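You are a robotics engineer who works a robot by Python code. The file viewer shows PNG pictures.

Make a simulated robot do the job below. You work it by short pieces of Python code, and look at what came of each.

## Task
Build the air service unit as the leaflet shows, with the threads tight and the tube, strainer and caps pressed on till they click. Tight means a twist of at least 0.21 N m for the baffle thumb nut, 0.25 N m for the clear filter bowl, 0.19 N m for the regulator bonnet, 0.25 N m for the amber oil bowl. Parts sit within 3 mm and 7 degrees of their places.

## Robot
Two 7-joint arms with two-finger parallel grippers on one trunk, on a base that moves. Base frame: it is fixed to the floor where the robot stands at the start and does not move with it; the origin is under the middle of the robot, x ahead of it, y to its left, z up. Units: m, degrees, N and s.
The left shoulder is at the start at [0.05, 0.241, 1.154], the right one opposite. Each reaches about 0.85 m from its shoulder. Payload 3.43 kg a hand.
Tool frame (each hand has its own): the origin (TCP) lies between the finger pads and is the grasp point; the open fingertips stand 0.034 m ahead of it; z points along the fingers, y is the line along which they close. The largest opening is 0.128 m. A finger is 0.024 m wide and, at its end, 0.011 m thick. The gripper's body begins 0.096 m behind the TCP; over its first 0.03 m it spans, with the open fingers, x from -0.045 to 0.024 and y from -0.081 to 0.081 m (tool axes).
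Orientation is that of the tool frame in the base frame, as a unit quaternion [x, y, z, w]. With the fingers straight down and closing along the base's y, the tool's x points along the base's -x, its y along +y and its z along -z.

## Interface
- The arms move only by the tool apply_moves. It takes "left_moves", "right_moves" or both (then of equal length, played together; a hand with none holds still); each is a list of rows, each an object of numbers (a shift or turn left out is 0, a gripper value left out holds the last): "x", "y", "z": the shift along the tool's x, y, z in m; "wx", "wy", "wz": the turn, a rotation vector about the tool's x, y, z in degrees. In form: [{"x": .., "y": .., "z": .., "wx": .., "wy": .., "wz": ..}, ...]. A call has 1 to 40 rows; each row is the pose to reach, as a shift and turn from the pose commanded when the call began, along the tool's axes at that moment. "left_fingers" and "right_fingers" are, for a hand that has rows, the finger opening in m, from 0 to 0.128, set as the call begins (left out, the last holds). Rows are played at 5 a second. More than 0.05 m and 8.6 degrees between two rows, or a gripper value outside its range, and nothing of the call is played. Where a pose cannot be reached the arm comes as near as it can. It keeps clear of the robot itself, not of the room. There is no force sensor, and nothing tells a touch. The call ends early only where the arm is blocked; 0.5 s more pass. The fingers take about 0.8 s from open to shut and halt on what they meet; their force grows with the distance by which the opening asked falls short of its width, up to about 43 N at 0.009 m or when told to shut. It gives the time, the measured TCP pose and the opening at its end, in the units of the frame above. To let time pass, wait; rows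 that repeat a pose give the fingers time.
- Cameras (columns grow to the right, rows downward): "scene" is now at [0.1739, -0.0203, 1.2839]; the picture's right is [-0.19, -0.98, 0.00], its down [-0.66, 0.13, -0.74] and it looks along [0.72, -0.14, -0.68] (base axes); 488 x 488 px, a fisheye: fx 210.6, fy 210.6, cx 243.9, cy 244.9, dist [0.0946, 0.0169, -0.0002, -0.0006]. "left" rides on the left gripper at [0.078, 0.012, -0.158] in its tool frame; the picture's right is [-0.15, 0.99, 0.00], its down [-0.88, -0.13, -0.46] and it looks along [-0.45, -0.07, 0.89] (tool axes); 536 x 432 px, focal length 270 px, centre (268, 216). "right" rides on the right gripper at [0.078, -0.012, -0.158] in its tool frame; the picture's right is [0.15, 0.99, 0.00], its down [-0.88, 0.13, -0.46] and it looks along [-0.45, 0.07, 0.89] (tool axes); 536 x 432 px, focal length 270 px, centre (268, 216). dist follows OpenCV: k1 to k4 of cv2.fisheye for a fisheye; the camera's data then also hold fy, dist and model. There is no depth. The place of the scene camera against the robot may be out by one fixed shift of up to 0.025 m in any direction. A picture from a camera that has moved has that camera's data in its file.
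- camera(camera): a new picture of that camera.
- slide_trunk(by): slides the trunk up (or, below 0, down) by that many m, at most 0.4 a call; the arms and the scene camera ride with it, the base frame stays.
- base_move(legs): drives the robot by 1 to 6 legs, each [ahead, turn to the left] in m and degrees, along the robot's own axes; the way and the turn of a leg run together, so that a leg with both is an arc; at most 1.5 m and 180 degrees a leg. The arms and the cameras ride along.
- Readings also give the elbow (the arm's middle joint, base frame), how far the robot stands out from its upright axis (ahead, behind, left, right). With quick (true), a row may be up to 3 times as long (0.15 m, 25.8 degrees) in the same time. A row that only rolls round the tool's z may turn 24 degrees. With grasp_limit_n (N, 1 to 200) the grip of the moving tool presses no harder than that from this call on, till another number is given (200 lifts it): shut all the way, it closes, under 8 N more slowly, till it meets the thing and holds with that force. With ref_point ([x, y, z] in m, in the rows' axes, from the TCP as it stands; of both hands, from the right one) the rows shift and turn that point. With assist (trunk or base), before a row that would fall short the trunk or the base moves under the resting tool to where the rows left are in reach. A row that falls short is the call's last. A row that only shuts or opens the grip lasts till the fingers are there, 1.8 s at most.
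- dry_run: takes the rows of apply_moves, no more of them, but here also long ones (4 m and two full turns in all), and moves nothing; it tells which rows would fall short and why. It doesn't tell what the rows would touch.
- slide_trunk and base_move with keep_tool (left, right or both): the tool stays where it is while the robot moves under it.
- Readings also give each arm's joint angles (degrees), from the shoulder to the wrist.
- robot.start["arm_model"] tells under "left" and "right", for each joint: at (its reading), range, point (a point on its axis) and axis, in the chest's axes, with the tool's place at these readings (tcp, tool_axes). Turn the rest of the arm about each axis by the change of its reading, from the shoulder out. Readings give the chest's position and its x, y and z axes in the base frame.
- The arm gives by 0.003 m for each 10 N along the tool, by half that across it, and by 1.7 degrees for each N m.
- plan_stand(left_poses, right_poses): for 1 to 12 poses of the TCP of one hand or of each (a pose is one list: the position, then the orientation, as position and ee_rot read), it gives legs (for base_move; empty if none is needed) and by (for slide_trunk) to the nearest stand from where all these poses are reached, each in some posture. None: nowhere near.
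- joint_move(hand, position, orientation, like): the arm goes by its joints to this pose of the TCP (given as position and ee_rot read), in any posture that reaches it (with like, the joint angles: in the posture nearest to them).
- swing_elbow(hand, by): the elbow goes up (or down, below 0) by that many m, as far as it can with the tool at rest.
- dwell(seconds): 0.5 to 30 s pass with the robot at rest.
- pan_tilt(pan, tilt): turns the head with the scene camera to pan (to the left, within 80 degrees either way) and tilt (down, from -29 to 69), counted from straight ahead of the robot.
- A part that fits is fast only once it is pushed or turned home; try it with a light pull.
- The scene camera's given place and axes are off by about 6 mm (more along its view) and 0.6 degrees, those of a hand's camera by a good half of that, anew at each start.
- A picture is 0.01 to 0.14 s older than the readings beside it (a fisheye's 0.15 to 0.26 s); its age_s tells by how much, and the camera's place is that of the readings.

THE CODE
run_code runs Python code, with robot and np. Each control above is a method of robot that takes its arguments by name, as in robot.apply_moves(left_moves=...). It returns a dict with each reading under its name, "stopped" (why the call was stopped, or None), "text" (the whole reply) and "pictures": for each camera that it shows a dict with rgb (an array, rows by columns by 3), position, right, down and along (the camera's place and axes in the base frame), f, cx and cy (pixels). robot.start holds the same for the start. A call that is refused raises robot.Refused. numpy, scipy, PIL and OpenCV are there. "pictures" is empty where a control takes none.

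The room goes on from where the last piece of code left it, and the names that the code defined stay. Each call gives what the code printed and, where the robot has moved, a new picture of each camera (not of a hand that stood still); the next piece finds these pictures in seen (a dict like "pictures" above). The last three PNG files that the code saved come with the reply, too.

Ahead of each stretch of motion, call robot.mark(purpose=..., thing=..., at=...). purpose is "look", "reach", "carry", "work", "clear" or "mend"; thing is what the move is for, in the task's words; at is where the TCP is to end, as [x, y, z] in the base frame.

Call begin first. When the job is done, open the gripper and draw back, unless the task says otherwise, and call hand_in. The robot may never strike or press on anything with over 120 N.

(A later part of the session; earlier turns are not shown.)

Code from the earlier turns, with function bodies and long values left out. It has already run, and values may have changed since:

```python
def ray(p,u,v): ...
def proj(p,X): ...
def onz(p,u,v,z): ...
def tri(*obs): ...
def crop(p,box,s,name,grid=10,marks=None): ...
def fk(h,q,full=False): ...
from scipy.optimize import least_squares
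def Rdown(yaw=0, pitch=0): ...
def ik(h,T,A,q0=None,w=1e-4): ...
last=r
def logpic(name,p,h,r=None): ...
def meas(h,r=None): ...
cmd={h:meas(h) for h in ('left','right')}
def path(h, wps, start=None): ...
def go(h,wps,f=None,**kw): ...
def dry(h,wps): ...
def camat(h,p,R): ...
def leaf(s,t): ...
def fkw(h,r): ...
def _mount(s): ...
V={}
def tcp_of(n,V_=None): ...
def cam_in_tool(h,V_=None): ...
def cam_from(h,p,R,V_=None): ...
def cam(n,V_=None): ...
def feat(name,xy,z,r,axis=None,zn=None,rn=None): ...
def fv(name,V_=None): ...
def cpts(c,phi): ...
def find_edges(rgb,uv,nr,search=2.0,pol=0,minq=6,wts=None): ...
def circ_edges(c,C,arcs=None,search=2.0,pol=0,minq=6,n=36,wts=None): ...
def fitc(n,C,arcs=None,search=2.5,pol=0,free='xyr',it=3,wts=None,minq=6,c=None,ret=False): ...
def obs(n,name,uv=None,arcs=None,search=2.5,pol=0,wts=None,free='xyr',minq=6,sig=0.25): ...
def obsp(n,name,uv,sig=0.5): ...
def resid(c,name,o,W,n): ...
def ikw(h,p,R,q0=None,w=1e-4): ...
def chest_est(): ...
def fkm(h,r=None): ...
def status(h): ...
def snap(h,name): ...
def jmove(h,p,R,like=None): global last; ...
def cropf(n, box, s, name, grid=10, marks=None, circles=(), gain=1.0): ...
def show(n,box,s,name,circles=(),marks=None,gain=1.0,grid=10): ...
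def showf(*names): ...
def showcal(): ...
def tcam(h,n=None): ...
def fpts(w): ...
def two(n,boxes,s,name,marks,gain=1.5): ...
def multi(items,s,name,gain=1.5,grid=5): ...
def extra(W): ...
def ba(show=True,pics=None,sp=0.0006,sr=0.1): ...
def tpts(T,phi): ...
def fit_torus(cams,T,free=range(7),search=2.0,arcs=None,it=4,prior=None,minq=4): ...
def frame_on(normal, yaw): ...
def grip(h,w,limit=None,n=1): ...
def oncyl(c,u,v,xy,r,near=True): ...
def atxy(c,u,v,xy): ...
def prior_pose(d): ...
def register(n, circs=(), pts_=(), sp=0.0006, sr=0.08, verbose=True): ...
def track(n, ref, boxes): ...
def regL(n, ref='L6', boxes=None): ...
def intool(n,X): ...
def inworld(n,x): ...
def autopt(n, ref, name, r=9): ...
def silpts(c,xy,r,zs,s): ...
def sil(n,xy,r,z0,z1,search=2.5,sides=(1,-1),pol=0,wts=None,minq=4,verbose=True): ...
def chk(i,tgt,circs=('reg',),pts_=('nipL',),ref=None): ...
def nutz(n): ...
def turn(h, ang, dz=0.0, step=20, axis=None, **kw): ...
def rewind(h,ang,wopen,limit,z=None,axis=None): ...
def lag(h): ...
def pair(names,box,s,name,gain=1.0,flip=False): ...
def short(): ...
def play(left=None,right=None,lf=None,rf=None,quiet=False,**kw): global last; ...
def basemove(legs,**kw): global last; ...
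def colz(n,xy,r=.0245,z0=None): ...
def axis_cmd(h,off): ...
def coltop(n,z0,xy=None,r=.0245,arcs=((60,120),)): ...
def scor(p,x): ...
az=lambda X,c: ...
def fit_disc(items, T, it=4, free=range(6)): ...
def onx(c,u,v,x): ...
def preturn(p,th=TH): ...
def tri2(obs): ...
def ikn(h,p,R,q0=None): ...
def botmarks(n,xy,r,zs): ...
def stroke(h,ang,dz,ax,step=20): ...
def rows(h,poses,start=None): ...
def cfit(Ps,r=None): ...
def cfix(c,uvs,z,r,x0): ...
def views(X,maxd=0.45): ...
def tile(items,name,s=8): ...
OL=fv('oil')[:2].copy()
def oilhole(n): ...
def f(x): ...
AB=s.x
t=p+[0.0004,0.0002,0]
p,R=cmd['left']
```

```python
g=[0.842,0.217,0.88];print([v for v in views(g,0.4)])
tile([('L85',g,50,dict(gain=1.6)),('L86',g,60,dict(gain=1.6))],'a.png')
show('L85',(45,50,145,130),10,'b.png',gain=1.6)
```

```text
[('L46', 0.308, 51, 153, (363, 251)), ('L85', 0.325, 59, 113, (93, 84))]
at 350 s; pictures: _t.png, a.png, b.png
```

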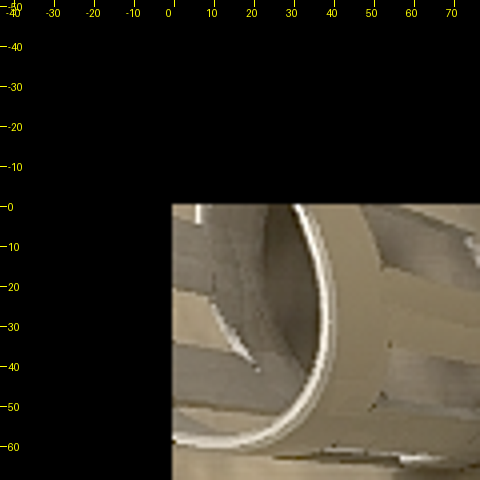

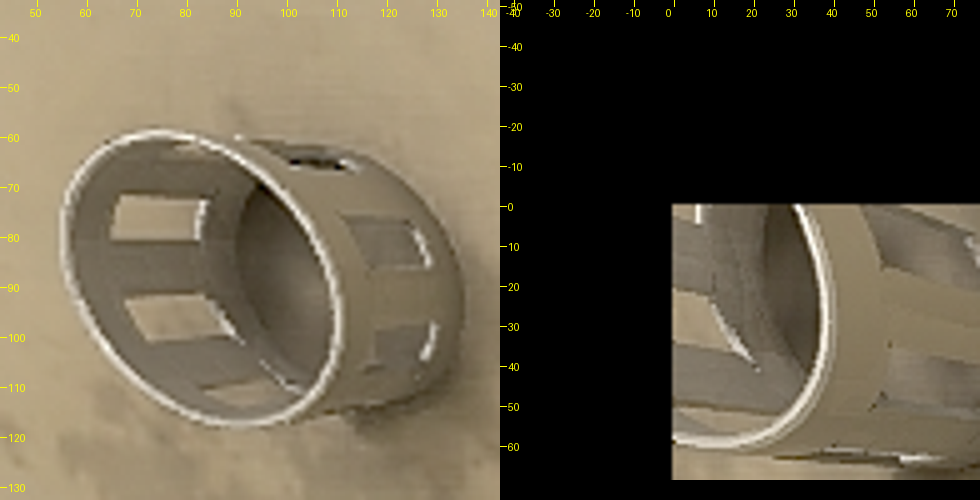

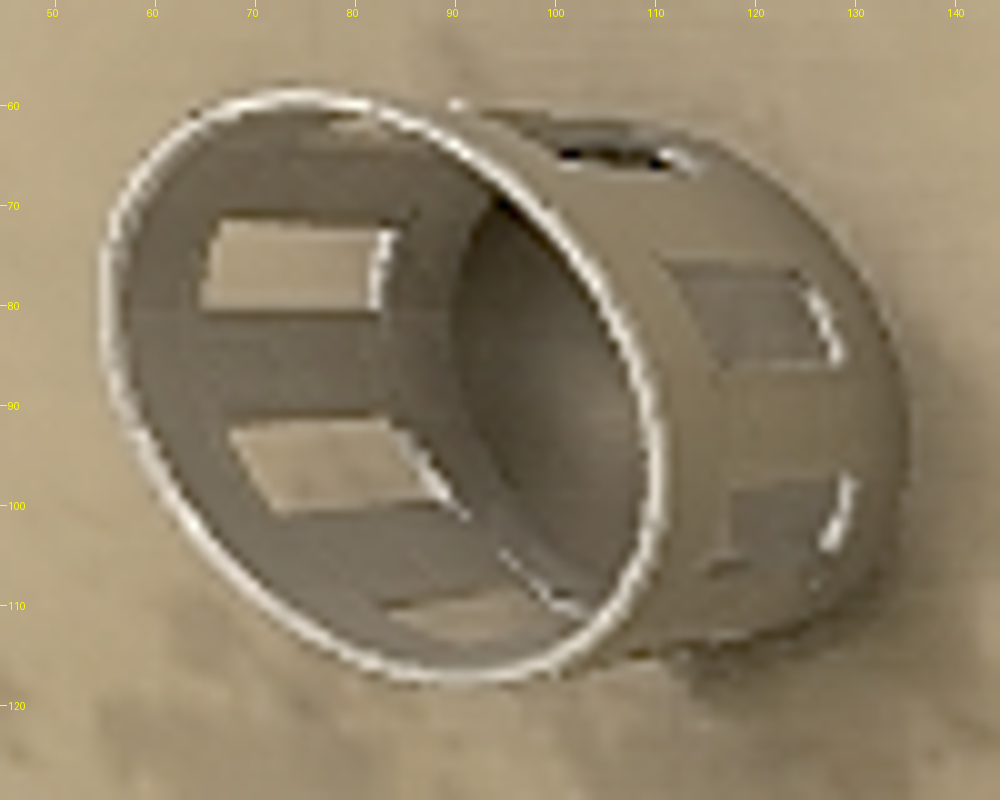

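```python
c=cam('L85')
tv=[(55.2,78),(60.5,65),(74,59.2),(90,64),(103,77),(110.2,95),(106.3,110),(91,117.2),(74,112.2),(60,96.3)]
bv=[(113,63.2),(124,71),(132,81.3),(135.5,94),(131.5,106)]
def f(x):
    a=np.array([onz(c,u,v,x[3]) for u,v in tv]);b=np.array([onz(c,u,v,0.853) for u,v in bv])
    return np.r_[np.linalg.norm(a[:,:2]-x[:2],axis=1)-x[2],np.linalg.norm(b[:,:2]-x[:2],axis=1)-x[2]-0.0008]*1000
s=least_squares(f,[0.842,0.217,0.023,0.9026]);print(s.x*1000,s.fun.round(2));SG=s.x
def azi(c,u,v,xy,r,far):
    o_,d=ray(c,u,v);q=o_[:2]-xy;a=d[:2]@d[:2];b=2*q@d[:2];cc=q@q-r*r;D=np.sqrt(max(b*b-4*a*cc,0));t=(-b+(D if far else -D))/(2*a);X=o_+t*d
    return round(float(np.degrees(np.arctan2(X[1]-xy[1],X[0]-xy[0]))),1),round(float(X[2]),4)
for uv in [(66.5,71.5),(65,80.3),(67.5,92.5),(72.3,101)]: print(azi(c,*uv,SG[:2],SG[2]-0.0008,True))
for uv in [(111,75.5),(117,86),(117.5,98.5)]: print(azi(c,*uv,SG[:2],SG[2]+0.0008,False))
```

```text
[845.37983819 220.24951275  22.94765203 900.91077932] [ 0.14  0.22  0.33  0.16 -0.34  0.16 -0.   -0.3   0.06 -0.34  0.01 -0.78
 -0.14  0.56  0.25]
(-109.0, 0.8903)
(-88.0, 0.8897)
(-61.7, 0.8896)
(-42.2, 0.8897)
(140.1, 0.8883)
(118.4, 0.8872)
(93.0, 0.8893)
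at 350 s; pictures: none, as the robot has not moved
```

```python
p,R=cmd['left'];pr,Rr=cmd['right']
robot.mark(purpose='clear',thing='teal strainer',at=[p[0],p[1],1.015])
play(left=[(np.r_[p[:2],0.9862],R)],lf=0.062,grasp_limit_n=200)
snap('left','L125')
robot.mark(purpose='reach',thing='amber oil bowl',at=[AB[0],AB[1],0.970])
wl=[((p[0],p[1],1.016),R,0.12),((0.665,-0.275,1.02),R,0.22),((0.83,0.19,0.99),R,0.24),((SG[0],SG[1],0.945),R,0.12)]
wr=[((0.450,-0.40,0.995),Rdown(198),0.15),((AB[0],AB[1],0.970),Rdown(205),0.08)]
dry('left',wl);dry('right',wr)
a=path('left',wl);b=[(pr,Rr)]*5+path('right',wr);print(len(a),len(b))
play(left=a,right=b)
snap('left','L126');snap('right','R126')
show('L125',(230,150,300,220),9,'a.png',gain=1.3,circles=['oil',[OL[0],OL[1],0.9647,0.008]])
show('L126',(215,135,315,235),8,'b.png',gain=1.5,circles=[[SG[0],SG[1],SG[3],SG[2]]])
show('R126',(220,140,320,240),8,'c.png',gain=1.2,circles=[[AB[0],AB[1],AB[3],AB[2]],[AB[0],AB[1],0.853,AB[4]]])
```

```text
left t 350.5 cmd [ 0.5597 -0.3062  0.9862] read-cmd [ 0.6 -1.8  1.5] [-0.02  0.16  0.11] fk-cmd [ 0.8 -0.8  1.9] [-0.05  0.11  0.14] w 0.0561 j [96.8, -5.7, -85.7, 80.4, 96.2, -94.6, 27.5] cz 1.1598
every row is in reach
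every row is in reach
18 13
left t 354.6 cmd [0.8454 0.2202 0.945 ] read-cmd [-0.1 -1.6 -1.3] [-0.02  0.16 -0.05] fk-cmd [-0.6 -0.7 -1.5] [-0.05  0.17 -0.03] w 0.0621 j [88.6, 59.7, -83.9, 67.7, 87.6, -94.4, -51.4] cz 1.1605
right t 354.6 cmd [ 0.4481 -0.3882  0.97  ] read-cmd [-0.7 -0.2  0.9] [ 0.2   0.16 -0.04] fk-cmd [0.8 1.4 0.7] [ 0.14  0.1  -0.12] w 0.056 j [103.8, 60.4, -93.8, 136.8, 100.8, -90.6, -144.4] cz 1.1605
at 355 s; pictures: scene, right, left, a.png, b.png, c.png
```

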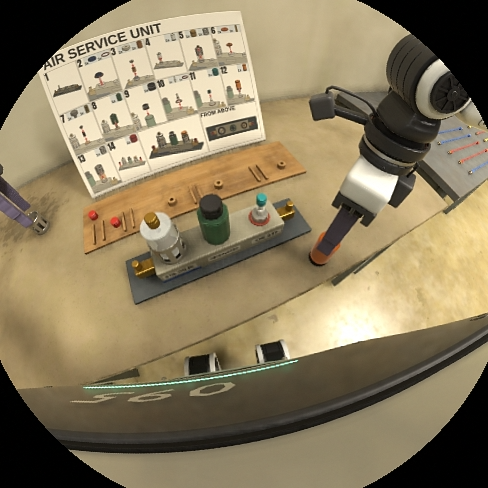

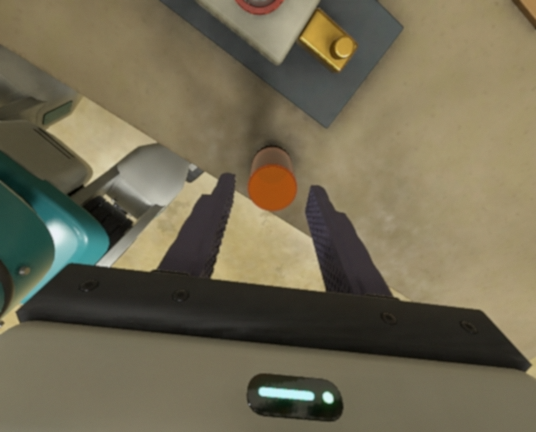

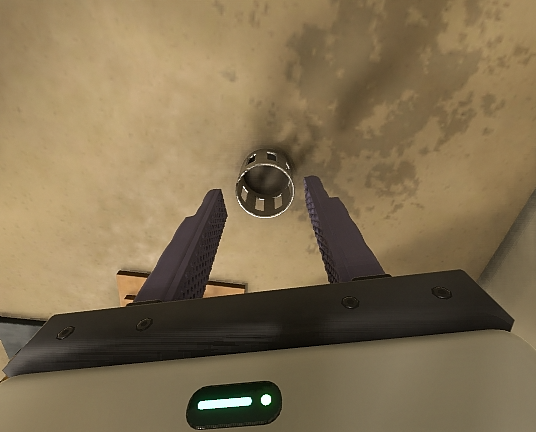

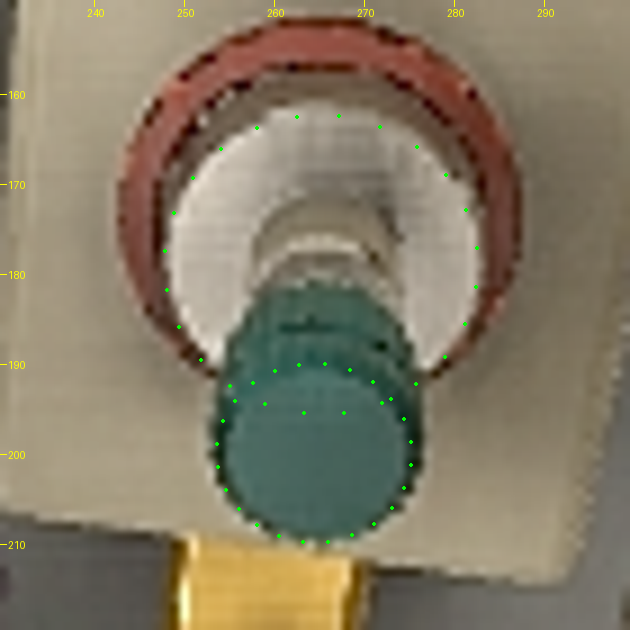

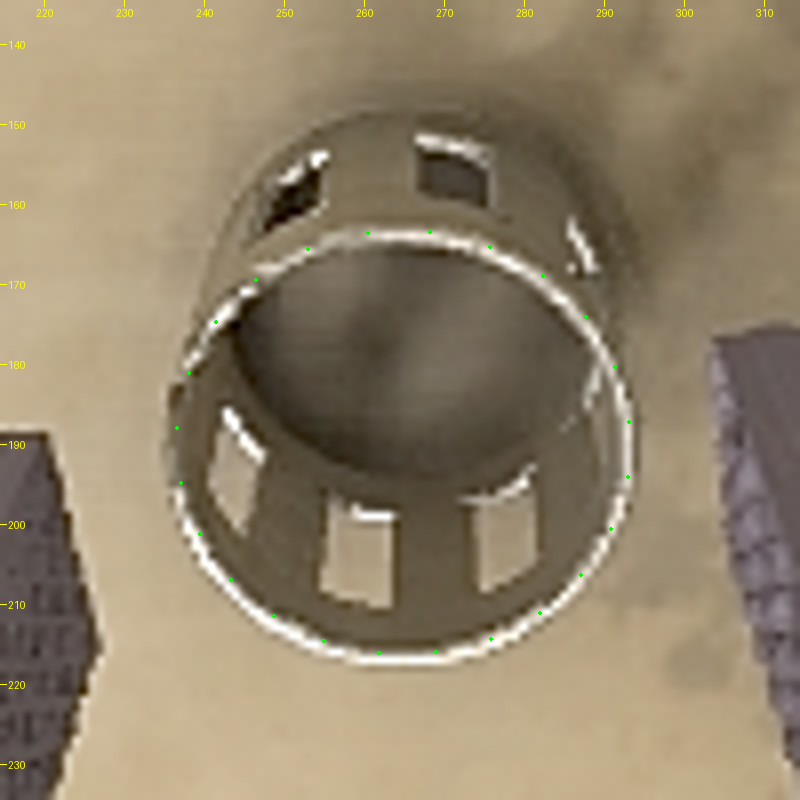

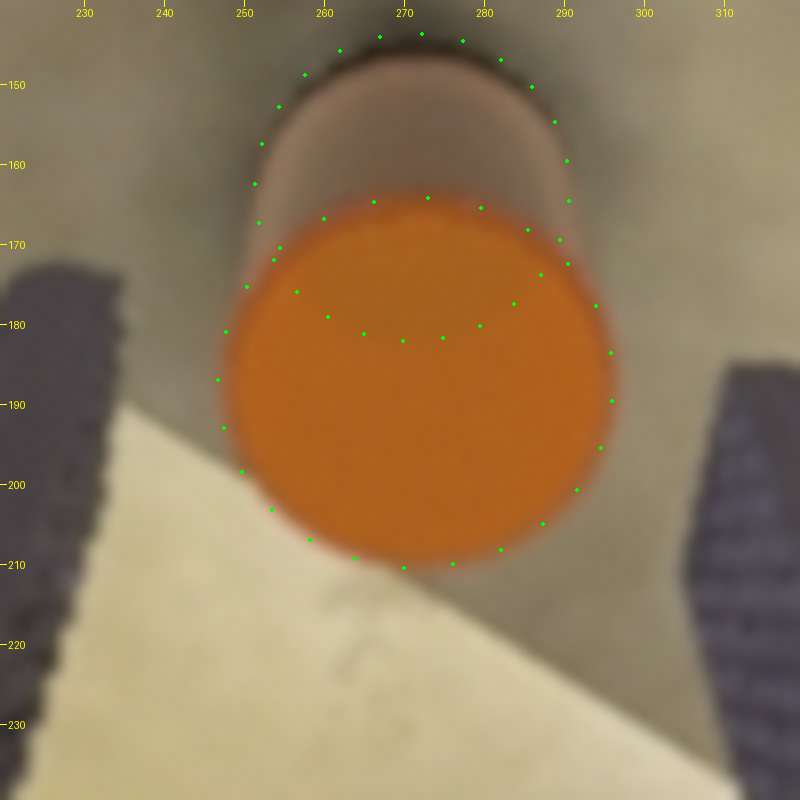

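```python
pl,Rl=cmd['left'];pr,Rr=cmd['right']
og=intool('L126',onz(cam('L126'),264.7,190.2,SG[3]));oa=intool('R126',onz(cam('R126'),271.7,187.2,AB[3]));print(og*1000,oa*1000)
Ca=fitc('R126',[AB[0],AB[1],AB[3],AB[2]],wts=(-1,0,1),free='xyr');print(Ca*1000,intool('R126',Ca[:3])*1000)
oa=intool('R126',Ca[:3]);og=intool('L126',[SG[0]+0.0001,SG[1]-0.0004,SG[3]]);print(og*1000)
tl=pl+Rl.apply([og[0],og[1],0])*0.8;tl[2]=0.913
tr=pr+Rr.apply([oa[0],oa[1],0])*0.8;tr[2]=0.9285
dry('right',[(tr,Rr,0.06)])
robot.mark(purpose='reach',thing='amber oil bowl',at=tr.tolist())
play(left=path('left',[(tl,Rl,0.05)]),right=path('right',[(tr,Rr,0.06)]))
snap('left','L127');snap('right','R127')
Ca=fitc('R127',Ca,wts=(-1,0,1),free='xyr',search=3);print(Ca*1000,intool('R127',Ca[:3])*1000)
Cg=fitc('L127',[SG[0],SG[1],SG[3],SG[2]+0.0008],arcs=[(200,370)],pol=-1,free='xy');print(Cg*1000,intool('L127',Cg[:3])*1000)
show('L127',(215,145,315,245),8,'b.png',gain=1.5,circles=[Cg])
show('R127',(220,150,320,250),8,'c.png',gain=1.2,circles=[Ca,[Ca[0],Ca[1],0.853,AB[4]]])
```

```text
[ 1.44222347  0.82536592 43.43260657] [ 0.29594104  0.82693537 46.11322253]
[ 448.49309014 -388.44163823  924.55378745   19.98644712] [-0.47615307  1.13037698 46.11284877]
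[ 0.27701605  0.88559519 43.43236911]
every row is in reach
left t 356.1 cmd [0.846  0.2206 0.913 ] read-cmd [-1.4 -0.9 -0.4] [-0.02  0.16  0.11] fk-cmd [-0.1  0.2 -0. ] [-0.01  0.19  0.06] w 0.0621 j [88.3, 59.7, -88.8, 67.3, 89.4, -89.6, -51.6] cz 1.1569
right t 356.1 cmd [ 0.4482 -0.3892  0.9285] read-cmd [ 2.4 -0.2  1.6] [ 0.2   0.16 -0.04] fk-cmd [2.2 0.7 1.6] [ 0.16  0.2  -0.11] w 0.056 j [98.5, 60.7, -97.0, 137.2, 93.4, -87.2, -144.5] cz 1.1569
[ 448.72640179 -388.17453529  924.55378745   20.08145947] [-1.07547799 -1.24830437  5.07589983]
[844.07914113 220.66828151 900.91077932  23.74765203] [ 0.66423546 -1.28260747 12.1007653 ]
at 356 s; pictures: scene, right, left, b.png, c.png
```

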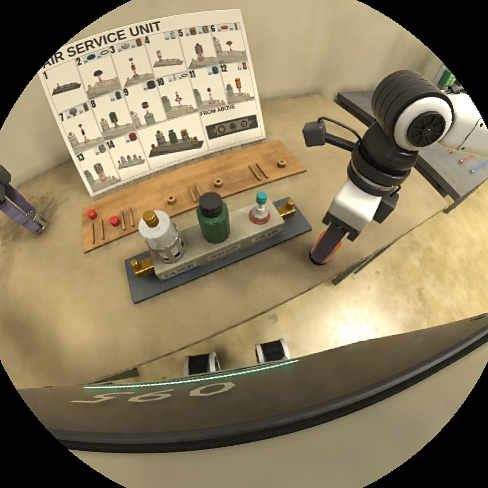

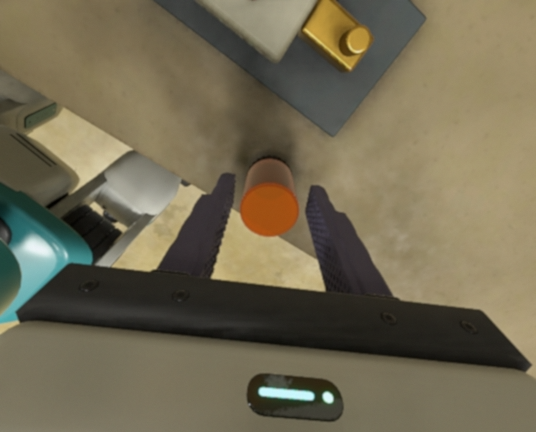

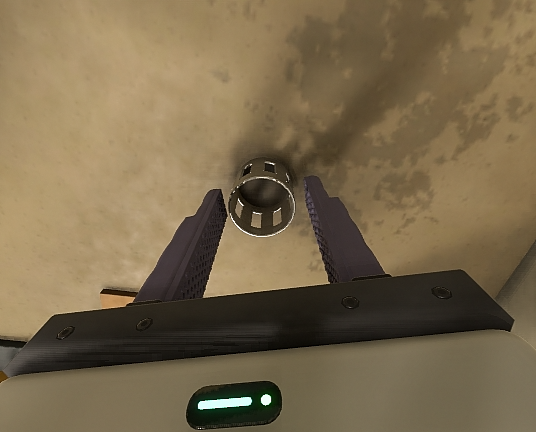

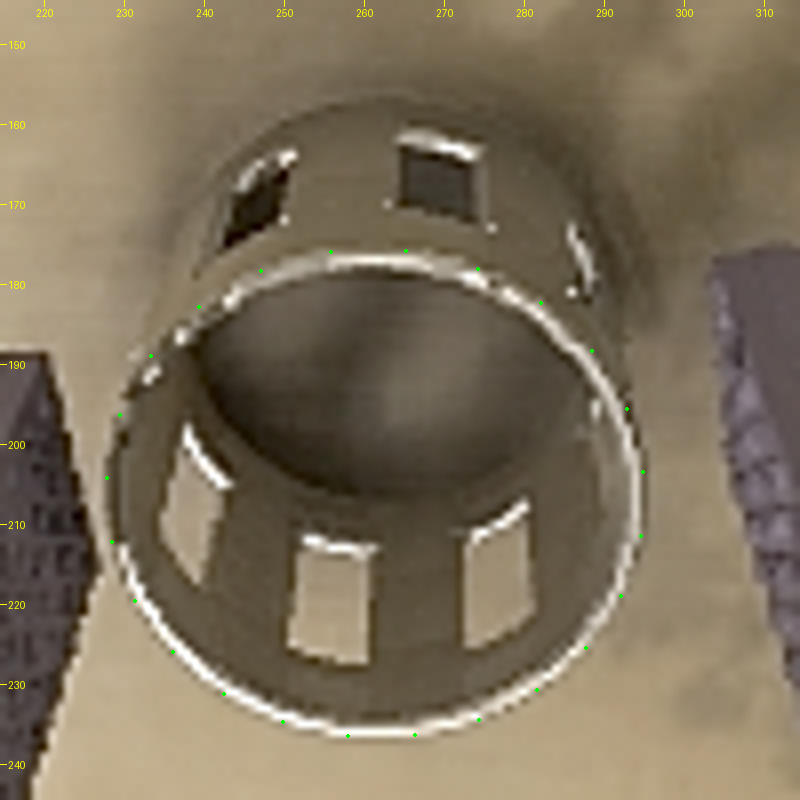

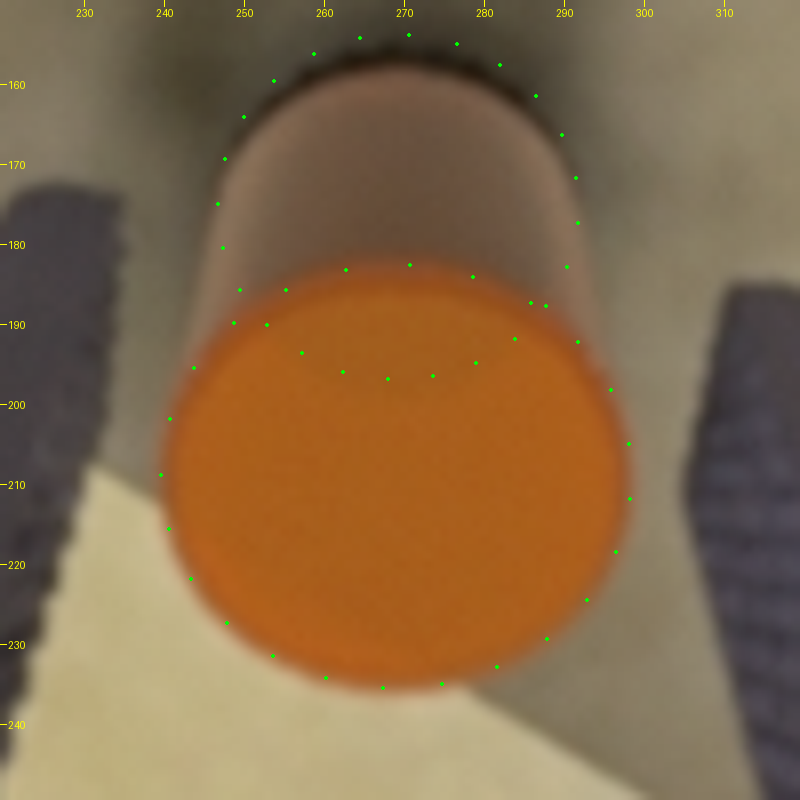

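```python
pl,Rl=cmd['left'];pr,Rr=cmd['right']
og=intool('L127',Cg[:3]);oa=intool('R127',Ca[:3])
tl=pl+Rl.apply([og[0],og[1],0])*0.8;tr=pr+Rr.apply([oa[0],oa[1],0])*0.8
play(left=[(tl,Rl)]*3,right=[(tr,Rr)]*3,lf=0.0,rf=0.0,grasp_limit_n=20)
if last['left_width']>0.050 or last['right_width']>0.043: play(left=[cmd['left']],right=[cmd['right']],lf=0.0,rf=0.0,grasp_limit_n=20)
snap('left','L128');snap('right','R128')
assert 0.043<last['left_width']<0.050 and 0.036<last['right_width']<0.043
ha=tcp_of('R128')[0][2]-0.853;hg=tcp_of('L128')[0][2]-0.853;print(ha,hg)
zh=0.9655+ha+0.005
RA=Rdown(222)
robot.mark(purpose='carry',thing='amber oil bowl',at=[OL[0],OL[1],zh])
wr=[((tr[0],tr[1],0.96),Rr,0.1),((0.485,-0.362,1.045),Rdown(212),0.18),((0.548,-0.314,1.056),RA,0.15),((OL[0],OL[1],zh),RA,0.06)]
wl=[((tl[0],tl[1],0.94),Rl,0.1),((0.82,0.12,1.02),Rl,0.22),((0.77,-0.175,1.035),Rl,0.22)]
dry('left',wl);dry('right',wr)
play(left=path('left',wl),right=path('right',wr))
snap('left','L129');snap('right','R129')
show('R129',(220,130,320,250),7,'c.png',gain=1.2,circles=['oil'])
uv=proj(cam('L129'),[OL[0],OL[1],0.95]);print(uv)
show('L129',(max(0,int(uv[0])-55),int(uv[1])-45,max(0,int(uv[0])-55)+110,int(uv[1])+45),8,'b.png',gain=1.3,circles=['oil'])
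```

```text
left t 357.2 cmd [0.8449 0.2209 0.913 ] read-cmd [ 0.4 -0.7 -0.7] [-0.02  0.16  0.11] fk-cmd [ 0.2  0.5 -1.6] [-0.06  0.21  0.16] w 0.0494 j [87.9, 59.9, -88.8, 67.5, 89.4, -89.2, -51.5] cz 1.1586
right t 357.2 cmd [ 0.447  -0.3886  0.9285] read-cmd [ 0.9 -0.2 -0.3] [ 0.17  0.27 -0.04] fk-cmd [ 0.9  0.4 -1.3] [ 0.09  0.26 -0.25] w 0.0404 j [98.6, 60.8, -98.2, 137.7, 92.6, -86.5, -144.0] cz 1.1586
0.0750774651364935 0.05956225953781591
every row is in reach
every row is in reach
left t 360.3 cmd [ 0.77  -0.175  1.035] read-cmd [ 1.5  1.6 -0.3] [-0.02  0.16  0.11] fk-cmd [ 2.   2.4 -0.8] [-0.09  0.17  0.12] w 0.0494 j [99.0, 12.7, -83.3, 61.1, 93.8, -101.8, -9.8] cz 1.1572
right t 360.3 cmd [ 0.5605 -0.3055  1.0456] read-cmd [ 1.6 -0.2 -1.2] [-0.26  0.02 -0.16] fk-cmd [ 1.1  0.3 -0.7] [-0.18 -0.   -0.14] w 0.0398 j [108.7, 32.4, -88.6, 108.6, 108.6, -95.8, -160.3] cz 1.1572
[ 65.70710015 265.90990851]
at 360 s; pictures: scene, right, left, c.png, b.png
```

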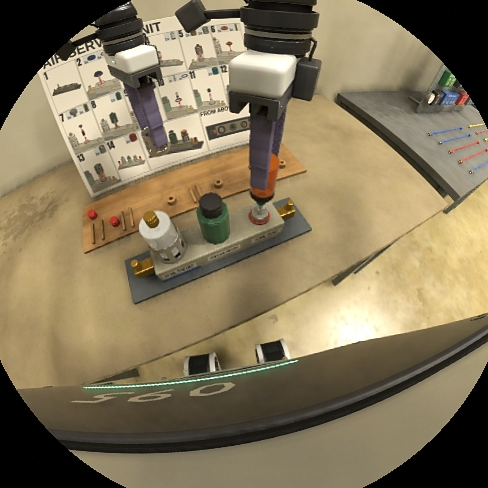

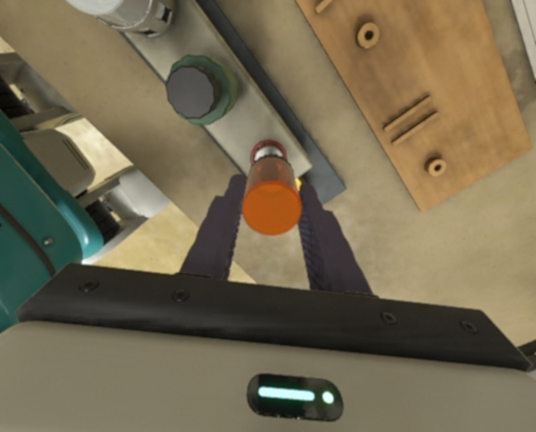

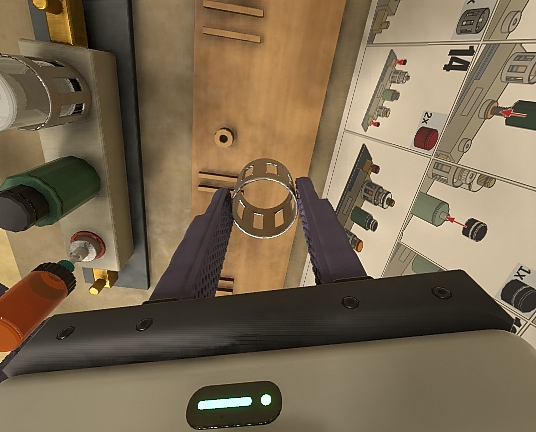

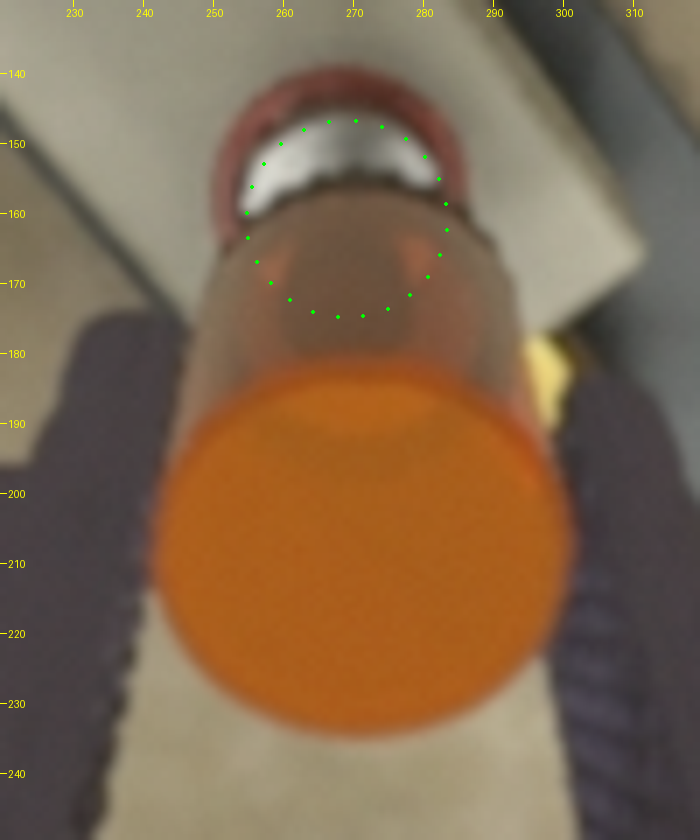

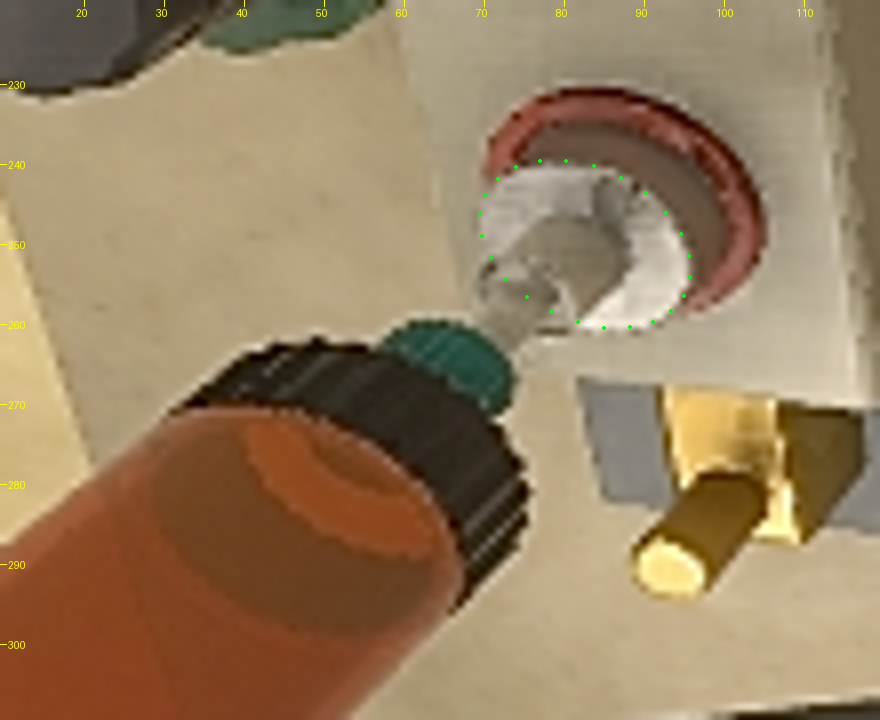

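```python
pz=tcp_of('R129')[0][2]
Ca=fitc('R129',[OL[0],OL[1],pz-(ha-0.0715),0.020],wts=(-1,0,1),free='xyr',search=3);oA=intool('R129',Ca[:3]);print(Ca*1000,oA*1000)
Cb=fitc('R129',fv('oil'),arcs=[(-20,110)],pol=-1,free='xy',search=3);print('boss',Cb*1000)
offA=np.array([oA[0],oA[1],ha]);bb=inworld('R129',offA);print('bottom',bb*1000,(Cb[:2]-bb[:2])*1000)
show('R129',(220,130,320,250),7,'c.png',gain=1.2,circles=[Cb,Ca,np.r_[bb,0.0200]])
register('L129',[('oil',dict(arcs=[(-70,150)]))])
Cl=fitc('L129',np.r_[bb,0.0203],arcs=[(-30,120)],pol=1,free='xy',search=3);print('left view of bottom',Cl*1000)
show('L129',(10,220,120,310),8,'b.png',gain=1.3,circles=['oil',Cl])
```

```text
[ 562.36411742 -304.7022817  1041.31695415   20.21357415] [ 0.95581257 -0.07478694  3.57544099]
boss [ 560.7894001  -304.60681152  918.75246171   15.52817817]
bottom [ 562.38574165 -304.9336215   969.81530751] [-1.59634156  0.32680998]
L129 reg [ 0.07  0.29 -0.05] [ 0.01 -0.01 -0.01] [('oil', 23, 0.37)]
left view of bottom [ 563.23656608 -304.85243503  969.81530751   20.3       ]
at 360 s; pictures: c.png, b.png
```

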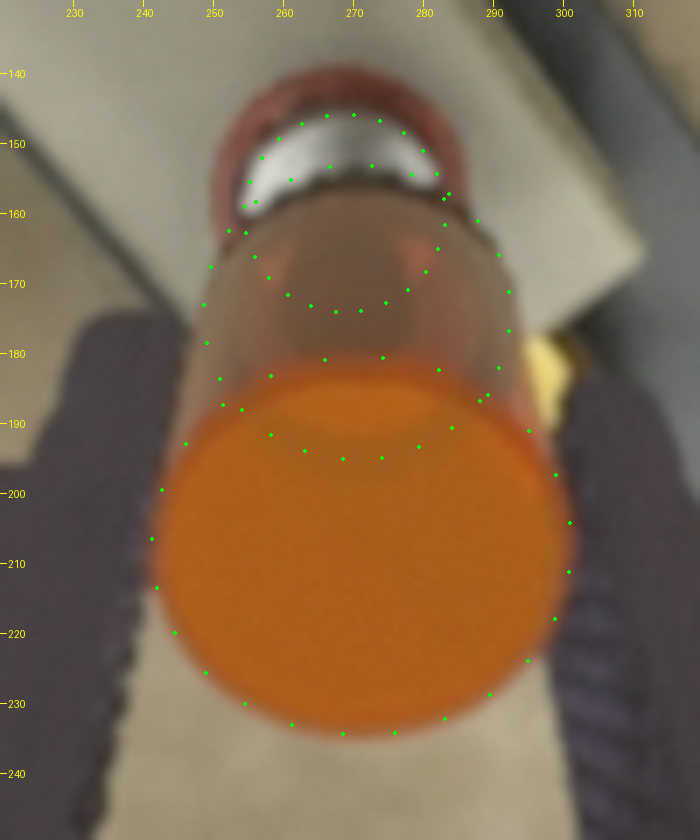

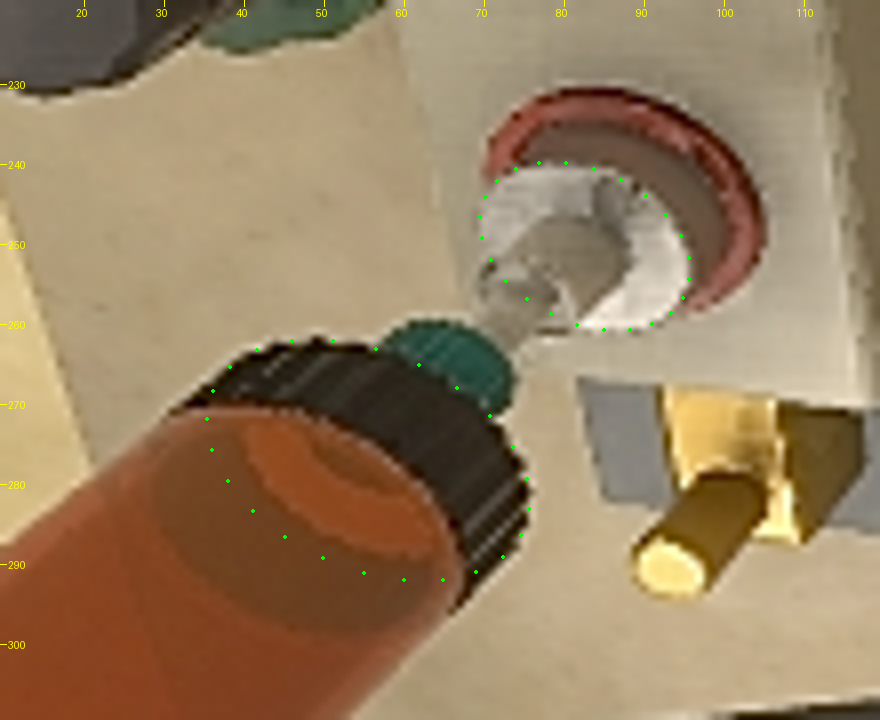

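```python
p,R=cmd['right'];t=p+[-0.0015,0.0001,0]
go('right',[(np.r_[t[:2],p[2]-0.008],R,0.04),(np.r_[t[:2],0.922+ha+0.0005],R,0.06)])
snap('left','L130');snap('right','R130')
bb=inworld('R130',offA);print('bottom',bb*1000)
show('R130',(220,130,320,250),7,'c.png',gain=1.2,circles=[[OL[0],OL[1],0.9103,0.0205]])
show('L130',(50,215,120,285),12,'b.png',gain=1.3,circles=[[OL[0],OL[1],0.9103,0.0205],[OL[0],OL[1],bb[2],0.0203]])
```

```text
right t 361.9 cmd [ 0.559  -0.3054  0.9976] read-cmd [ 1.8 -1.1  0.1] [-0.26  0.02 -0.16] fk-cmd [ 1.1 -0.9 -0. ] [-0.26 -0.08 -0.11] w 0.0398 j [103.7, 33.4, -91.2, 112.0, 102.8, -91.8, -159.0] cz 1.1572
bottom [ 560.96312325 -306.02601434  922.60010533]
at 362 s; pictures: scene, right, c.png, b.png
```

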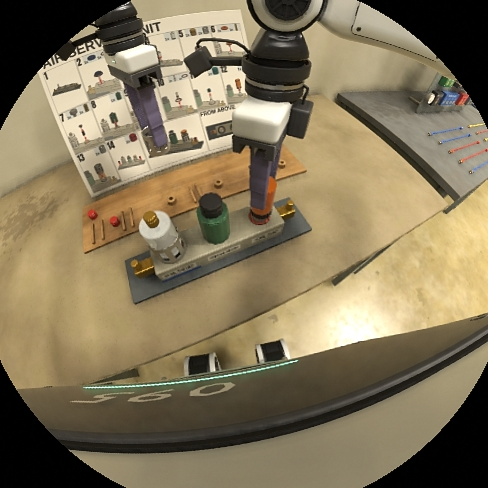

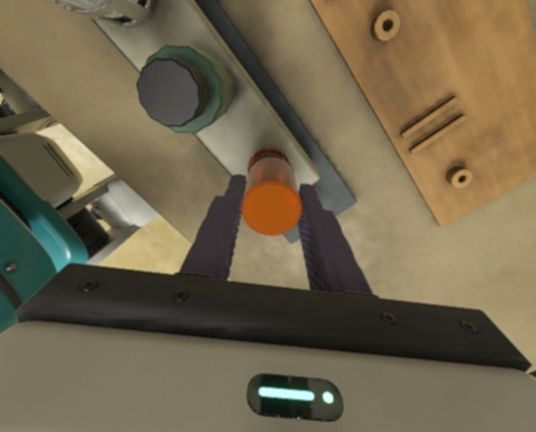

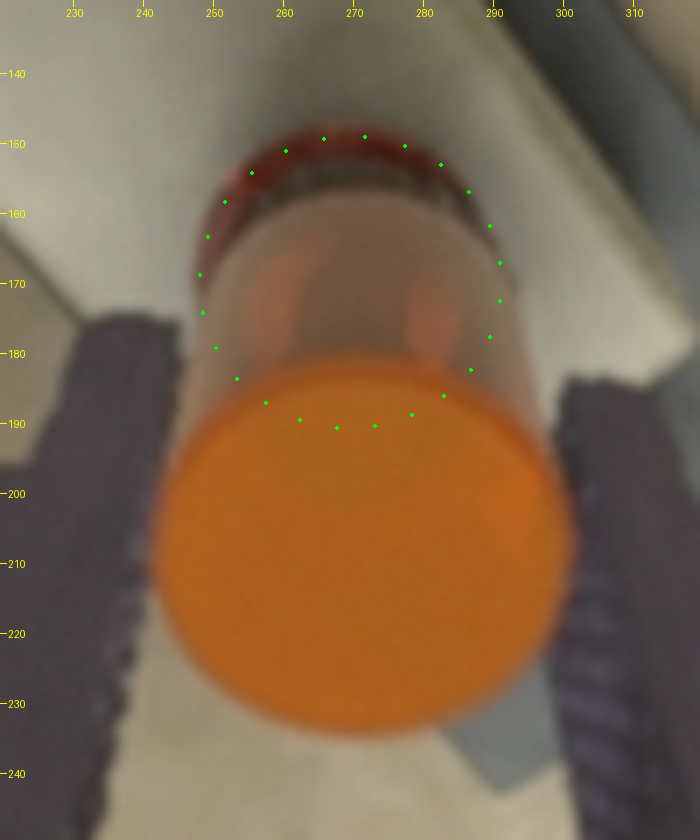

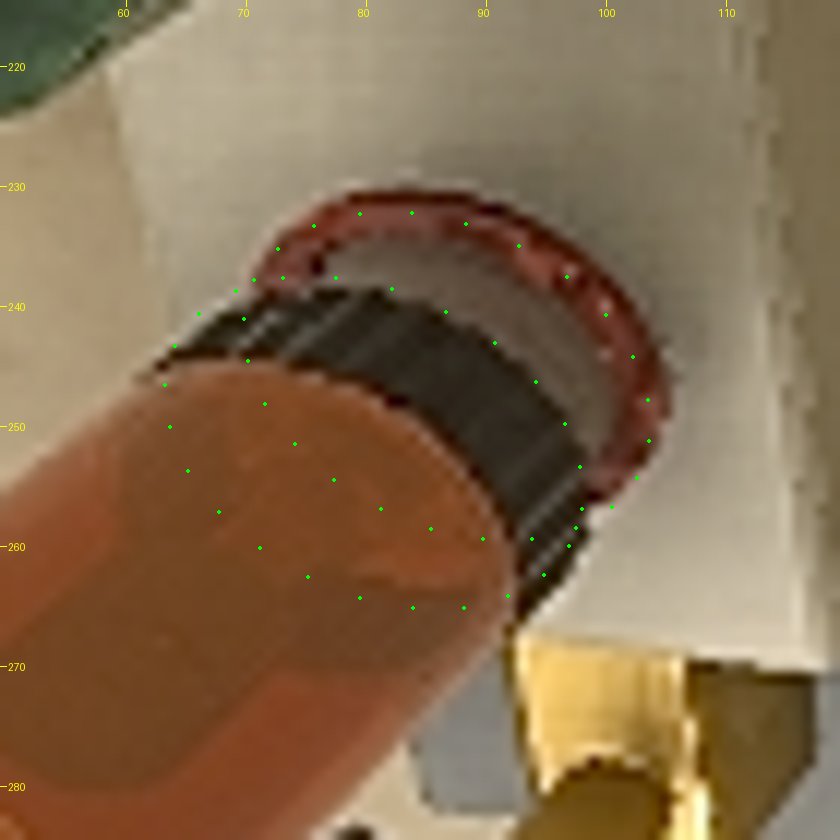

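```python
for k in ('_tx','_ty','_tz','_rx','_ry','_rz'): V['L130'+k]=V['L129'+k]
r129=fitc('L129',[OL[0],OL[1],0.9063+0.001,0.0205],arcs=[(-40,130)],wts=(-1,1,0.5),free='xy',search=2.5)
r130=fitc('L130',[OL[0],OL[1],0.9063+0.001,0.0205],arcs=[(-40,130)],wts=(-1,1,0.5),free='xy',search=2.5);print('ring',r129*1000,r130*1000)
Cl=fitc('L130',np.r_[bb,0.0203],arcs=[(-45,125)],pol=1,free='xy',search=2.5);print('bowl bottom',Cl*1000,(OL+(r130[:2]-r129[:2])-Cl[:2])*1000)
sil('L130',bb[:2],0.020,0.935,0.955,wts=(-1,0.5,0.5),minq=2)
rr=fitc('R130',[OL[0],OL[1],0.9063+0.001,0.0205],arcs=[(-10,120)],pol=1,free='xy',search=2.5);print('ring R',rr*1000,(rr[:2]-bb[:2])*1000)
r0=fitc('R129',[OL[0],OL[1],0.9063+0.001,0.0205],arcs=[(-10,120)],pol=1,free='xy',search=2.5);print('ring R129 - boss',(r0[:2]-Cb[:2])*1000)
```

```text
ring [ 561.15715755 -303.83301562  907.3          20.5       ] [ 560.93990071 -303.8596002   907.3          20.5       ]
bowl bottom [ 561.46693064 -306.18615176  922.60010533   20.3       ] [-1.20641609  0.69452215]
L130 sil [ 561.3  -306.35] r 20.1 across [ 0.72 -0.69]
ring R [ 560.13584943 -304.48061955  907.3          20.5       ] [-0.82727381  1.54539479]
ring R129 - boss [-0.71795938  0.43866468]
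at 362 s; pictures: none, as the robot has not moved
```

```python
p,R=cmd['right'];t=p+[-0.0008,0.0008,0]
robot.mark(purpose='carry',thing='amber oil bowl',at=[t[0],t[1],0.9888])
go('right',[(np.r_[t[:2],p[2]-0.002],R,0.008),(np.r_[t[:2],0.9888],R,0.012)])
snap('left','L131');snap('right','R131')
for k in ('_tx','_ty','_tz','_rx','_ry','_rz'): V['L131'+k]=V['L129'+k]
bb=inworld('R131',offA);print('bottom',bb*1000)
def bowlz(n):
    r_=fitc(n,[OL[0],OL[1],0.9073,0.0205],arcs=[(-20,110)],wts=(-1,1,0.5),free='xy',search=2.5)
    xy=OL+(r_[:2]-r129[:2])
    C=fitc(n,[xy[0],xy[1],bowlz.z,0.0203],arcs=[(0,95)],wts=(1,-1,0),free='z',search=3,minq=3)
    return C
bowlz.z=0.9165+0.010
show('L131',(50,215,120,285),12,'b.png',gain=1.3,circles=[[OL[0],OL[1],0.9165,0.0203]])
```

```text
right t 363.2 cmd [ 0.5582 -0.3046  0.9888] read-cmd [ 1.7 -1.   3.5] [-0.02 -0.26 -0.16] fk-cmd [ 2.1 -0.   5.5] [ 0.05 -0.28 -0.05] w 0.0398 j [104.3, 33.4, -92.4, 112.3, 102.9, -90.4, -159.0] cz 1.1567
bottom [ 561.03000349 -304.24915748  916.82368246]
at 363 s; pictures: scene, right, b.png
```

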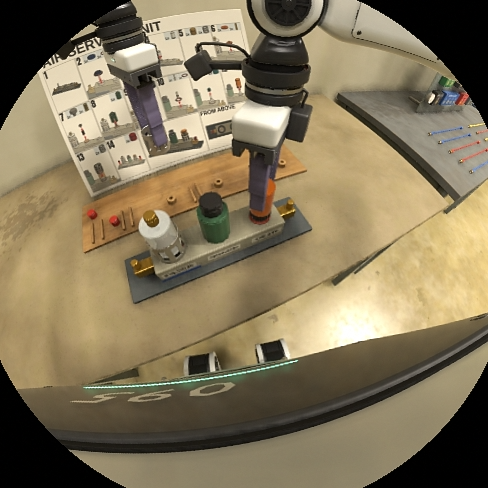

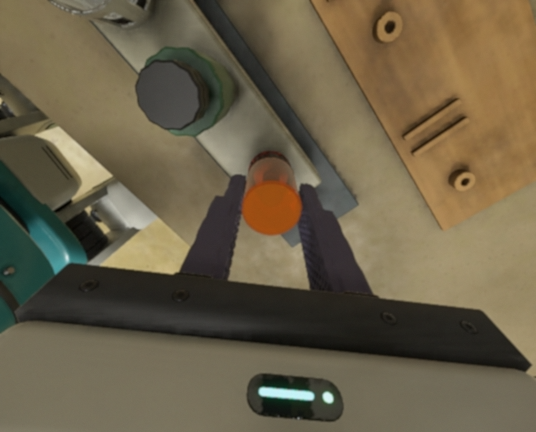

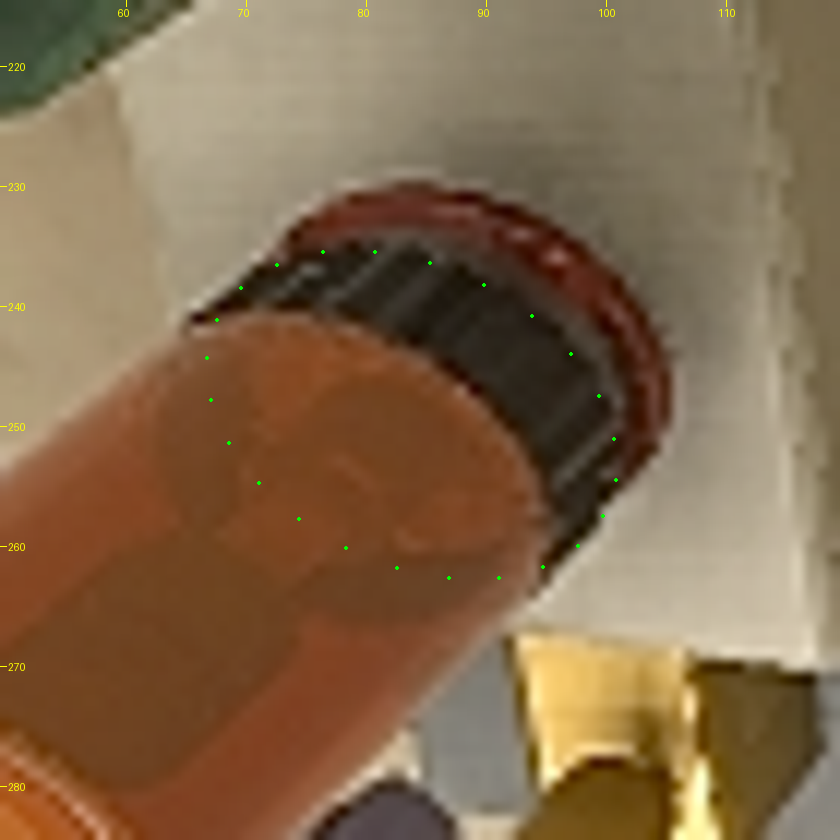

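```python
axr=axis_cmd('right',offA);print(axr,lag('right'))
r=robot.dry_run(right_moves=rows('right',stroke('right',320,0.0005,axr)));print(r['text'])
assert 'every row' in r['text']
p,R=cmd['right']
robot.mark(purpose='work',thing='amber oil bowl',at=[p[0],p[1],0.988])
turn('right',320,0.0005,step=20,axis=axr);totA=320
print('lag',lag('right'))
snap('left','L132');snap('right','R132')
for k in ('_tx','_ty','_tz','_rx','_ry','_rz'): V['L132'+k]=V['L129'+k]
show('L132',(50,215,120,285),12,'b.png',gain=1.3,circles=[[OL[0],OL[1],0.9165,0.0203]])
show('R132',(220,130,320,250),7,'c.png',gain=1.2)
```

```text
[ 0.55883804 -0.3038699 ] -0.10651947028541561
every row is in reach
right t 367.1 cmd [ 0.5588 -0.3048  0.9883] read-cmd [1.8 0.5 3.4] [ 0.23 -0.26 -0.19] fk-cmd [ 1.7 -0.1  3.2] [ 0.12 -0.19 -0.17] w 0.0398 j [130.4, 25.8, -123.4, 112.4, 120.6, -66.7, 151.8] cz 1.1586
lag -0.18137644609664738
at 367 s; pictures: scene, right, b.png, c.png
```

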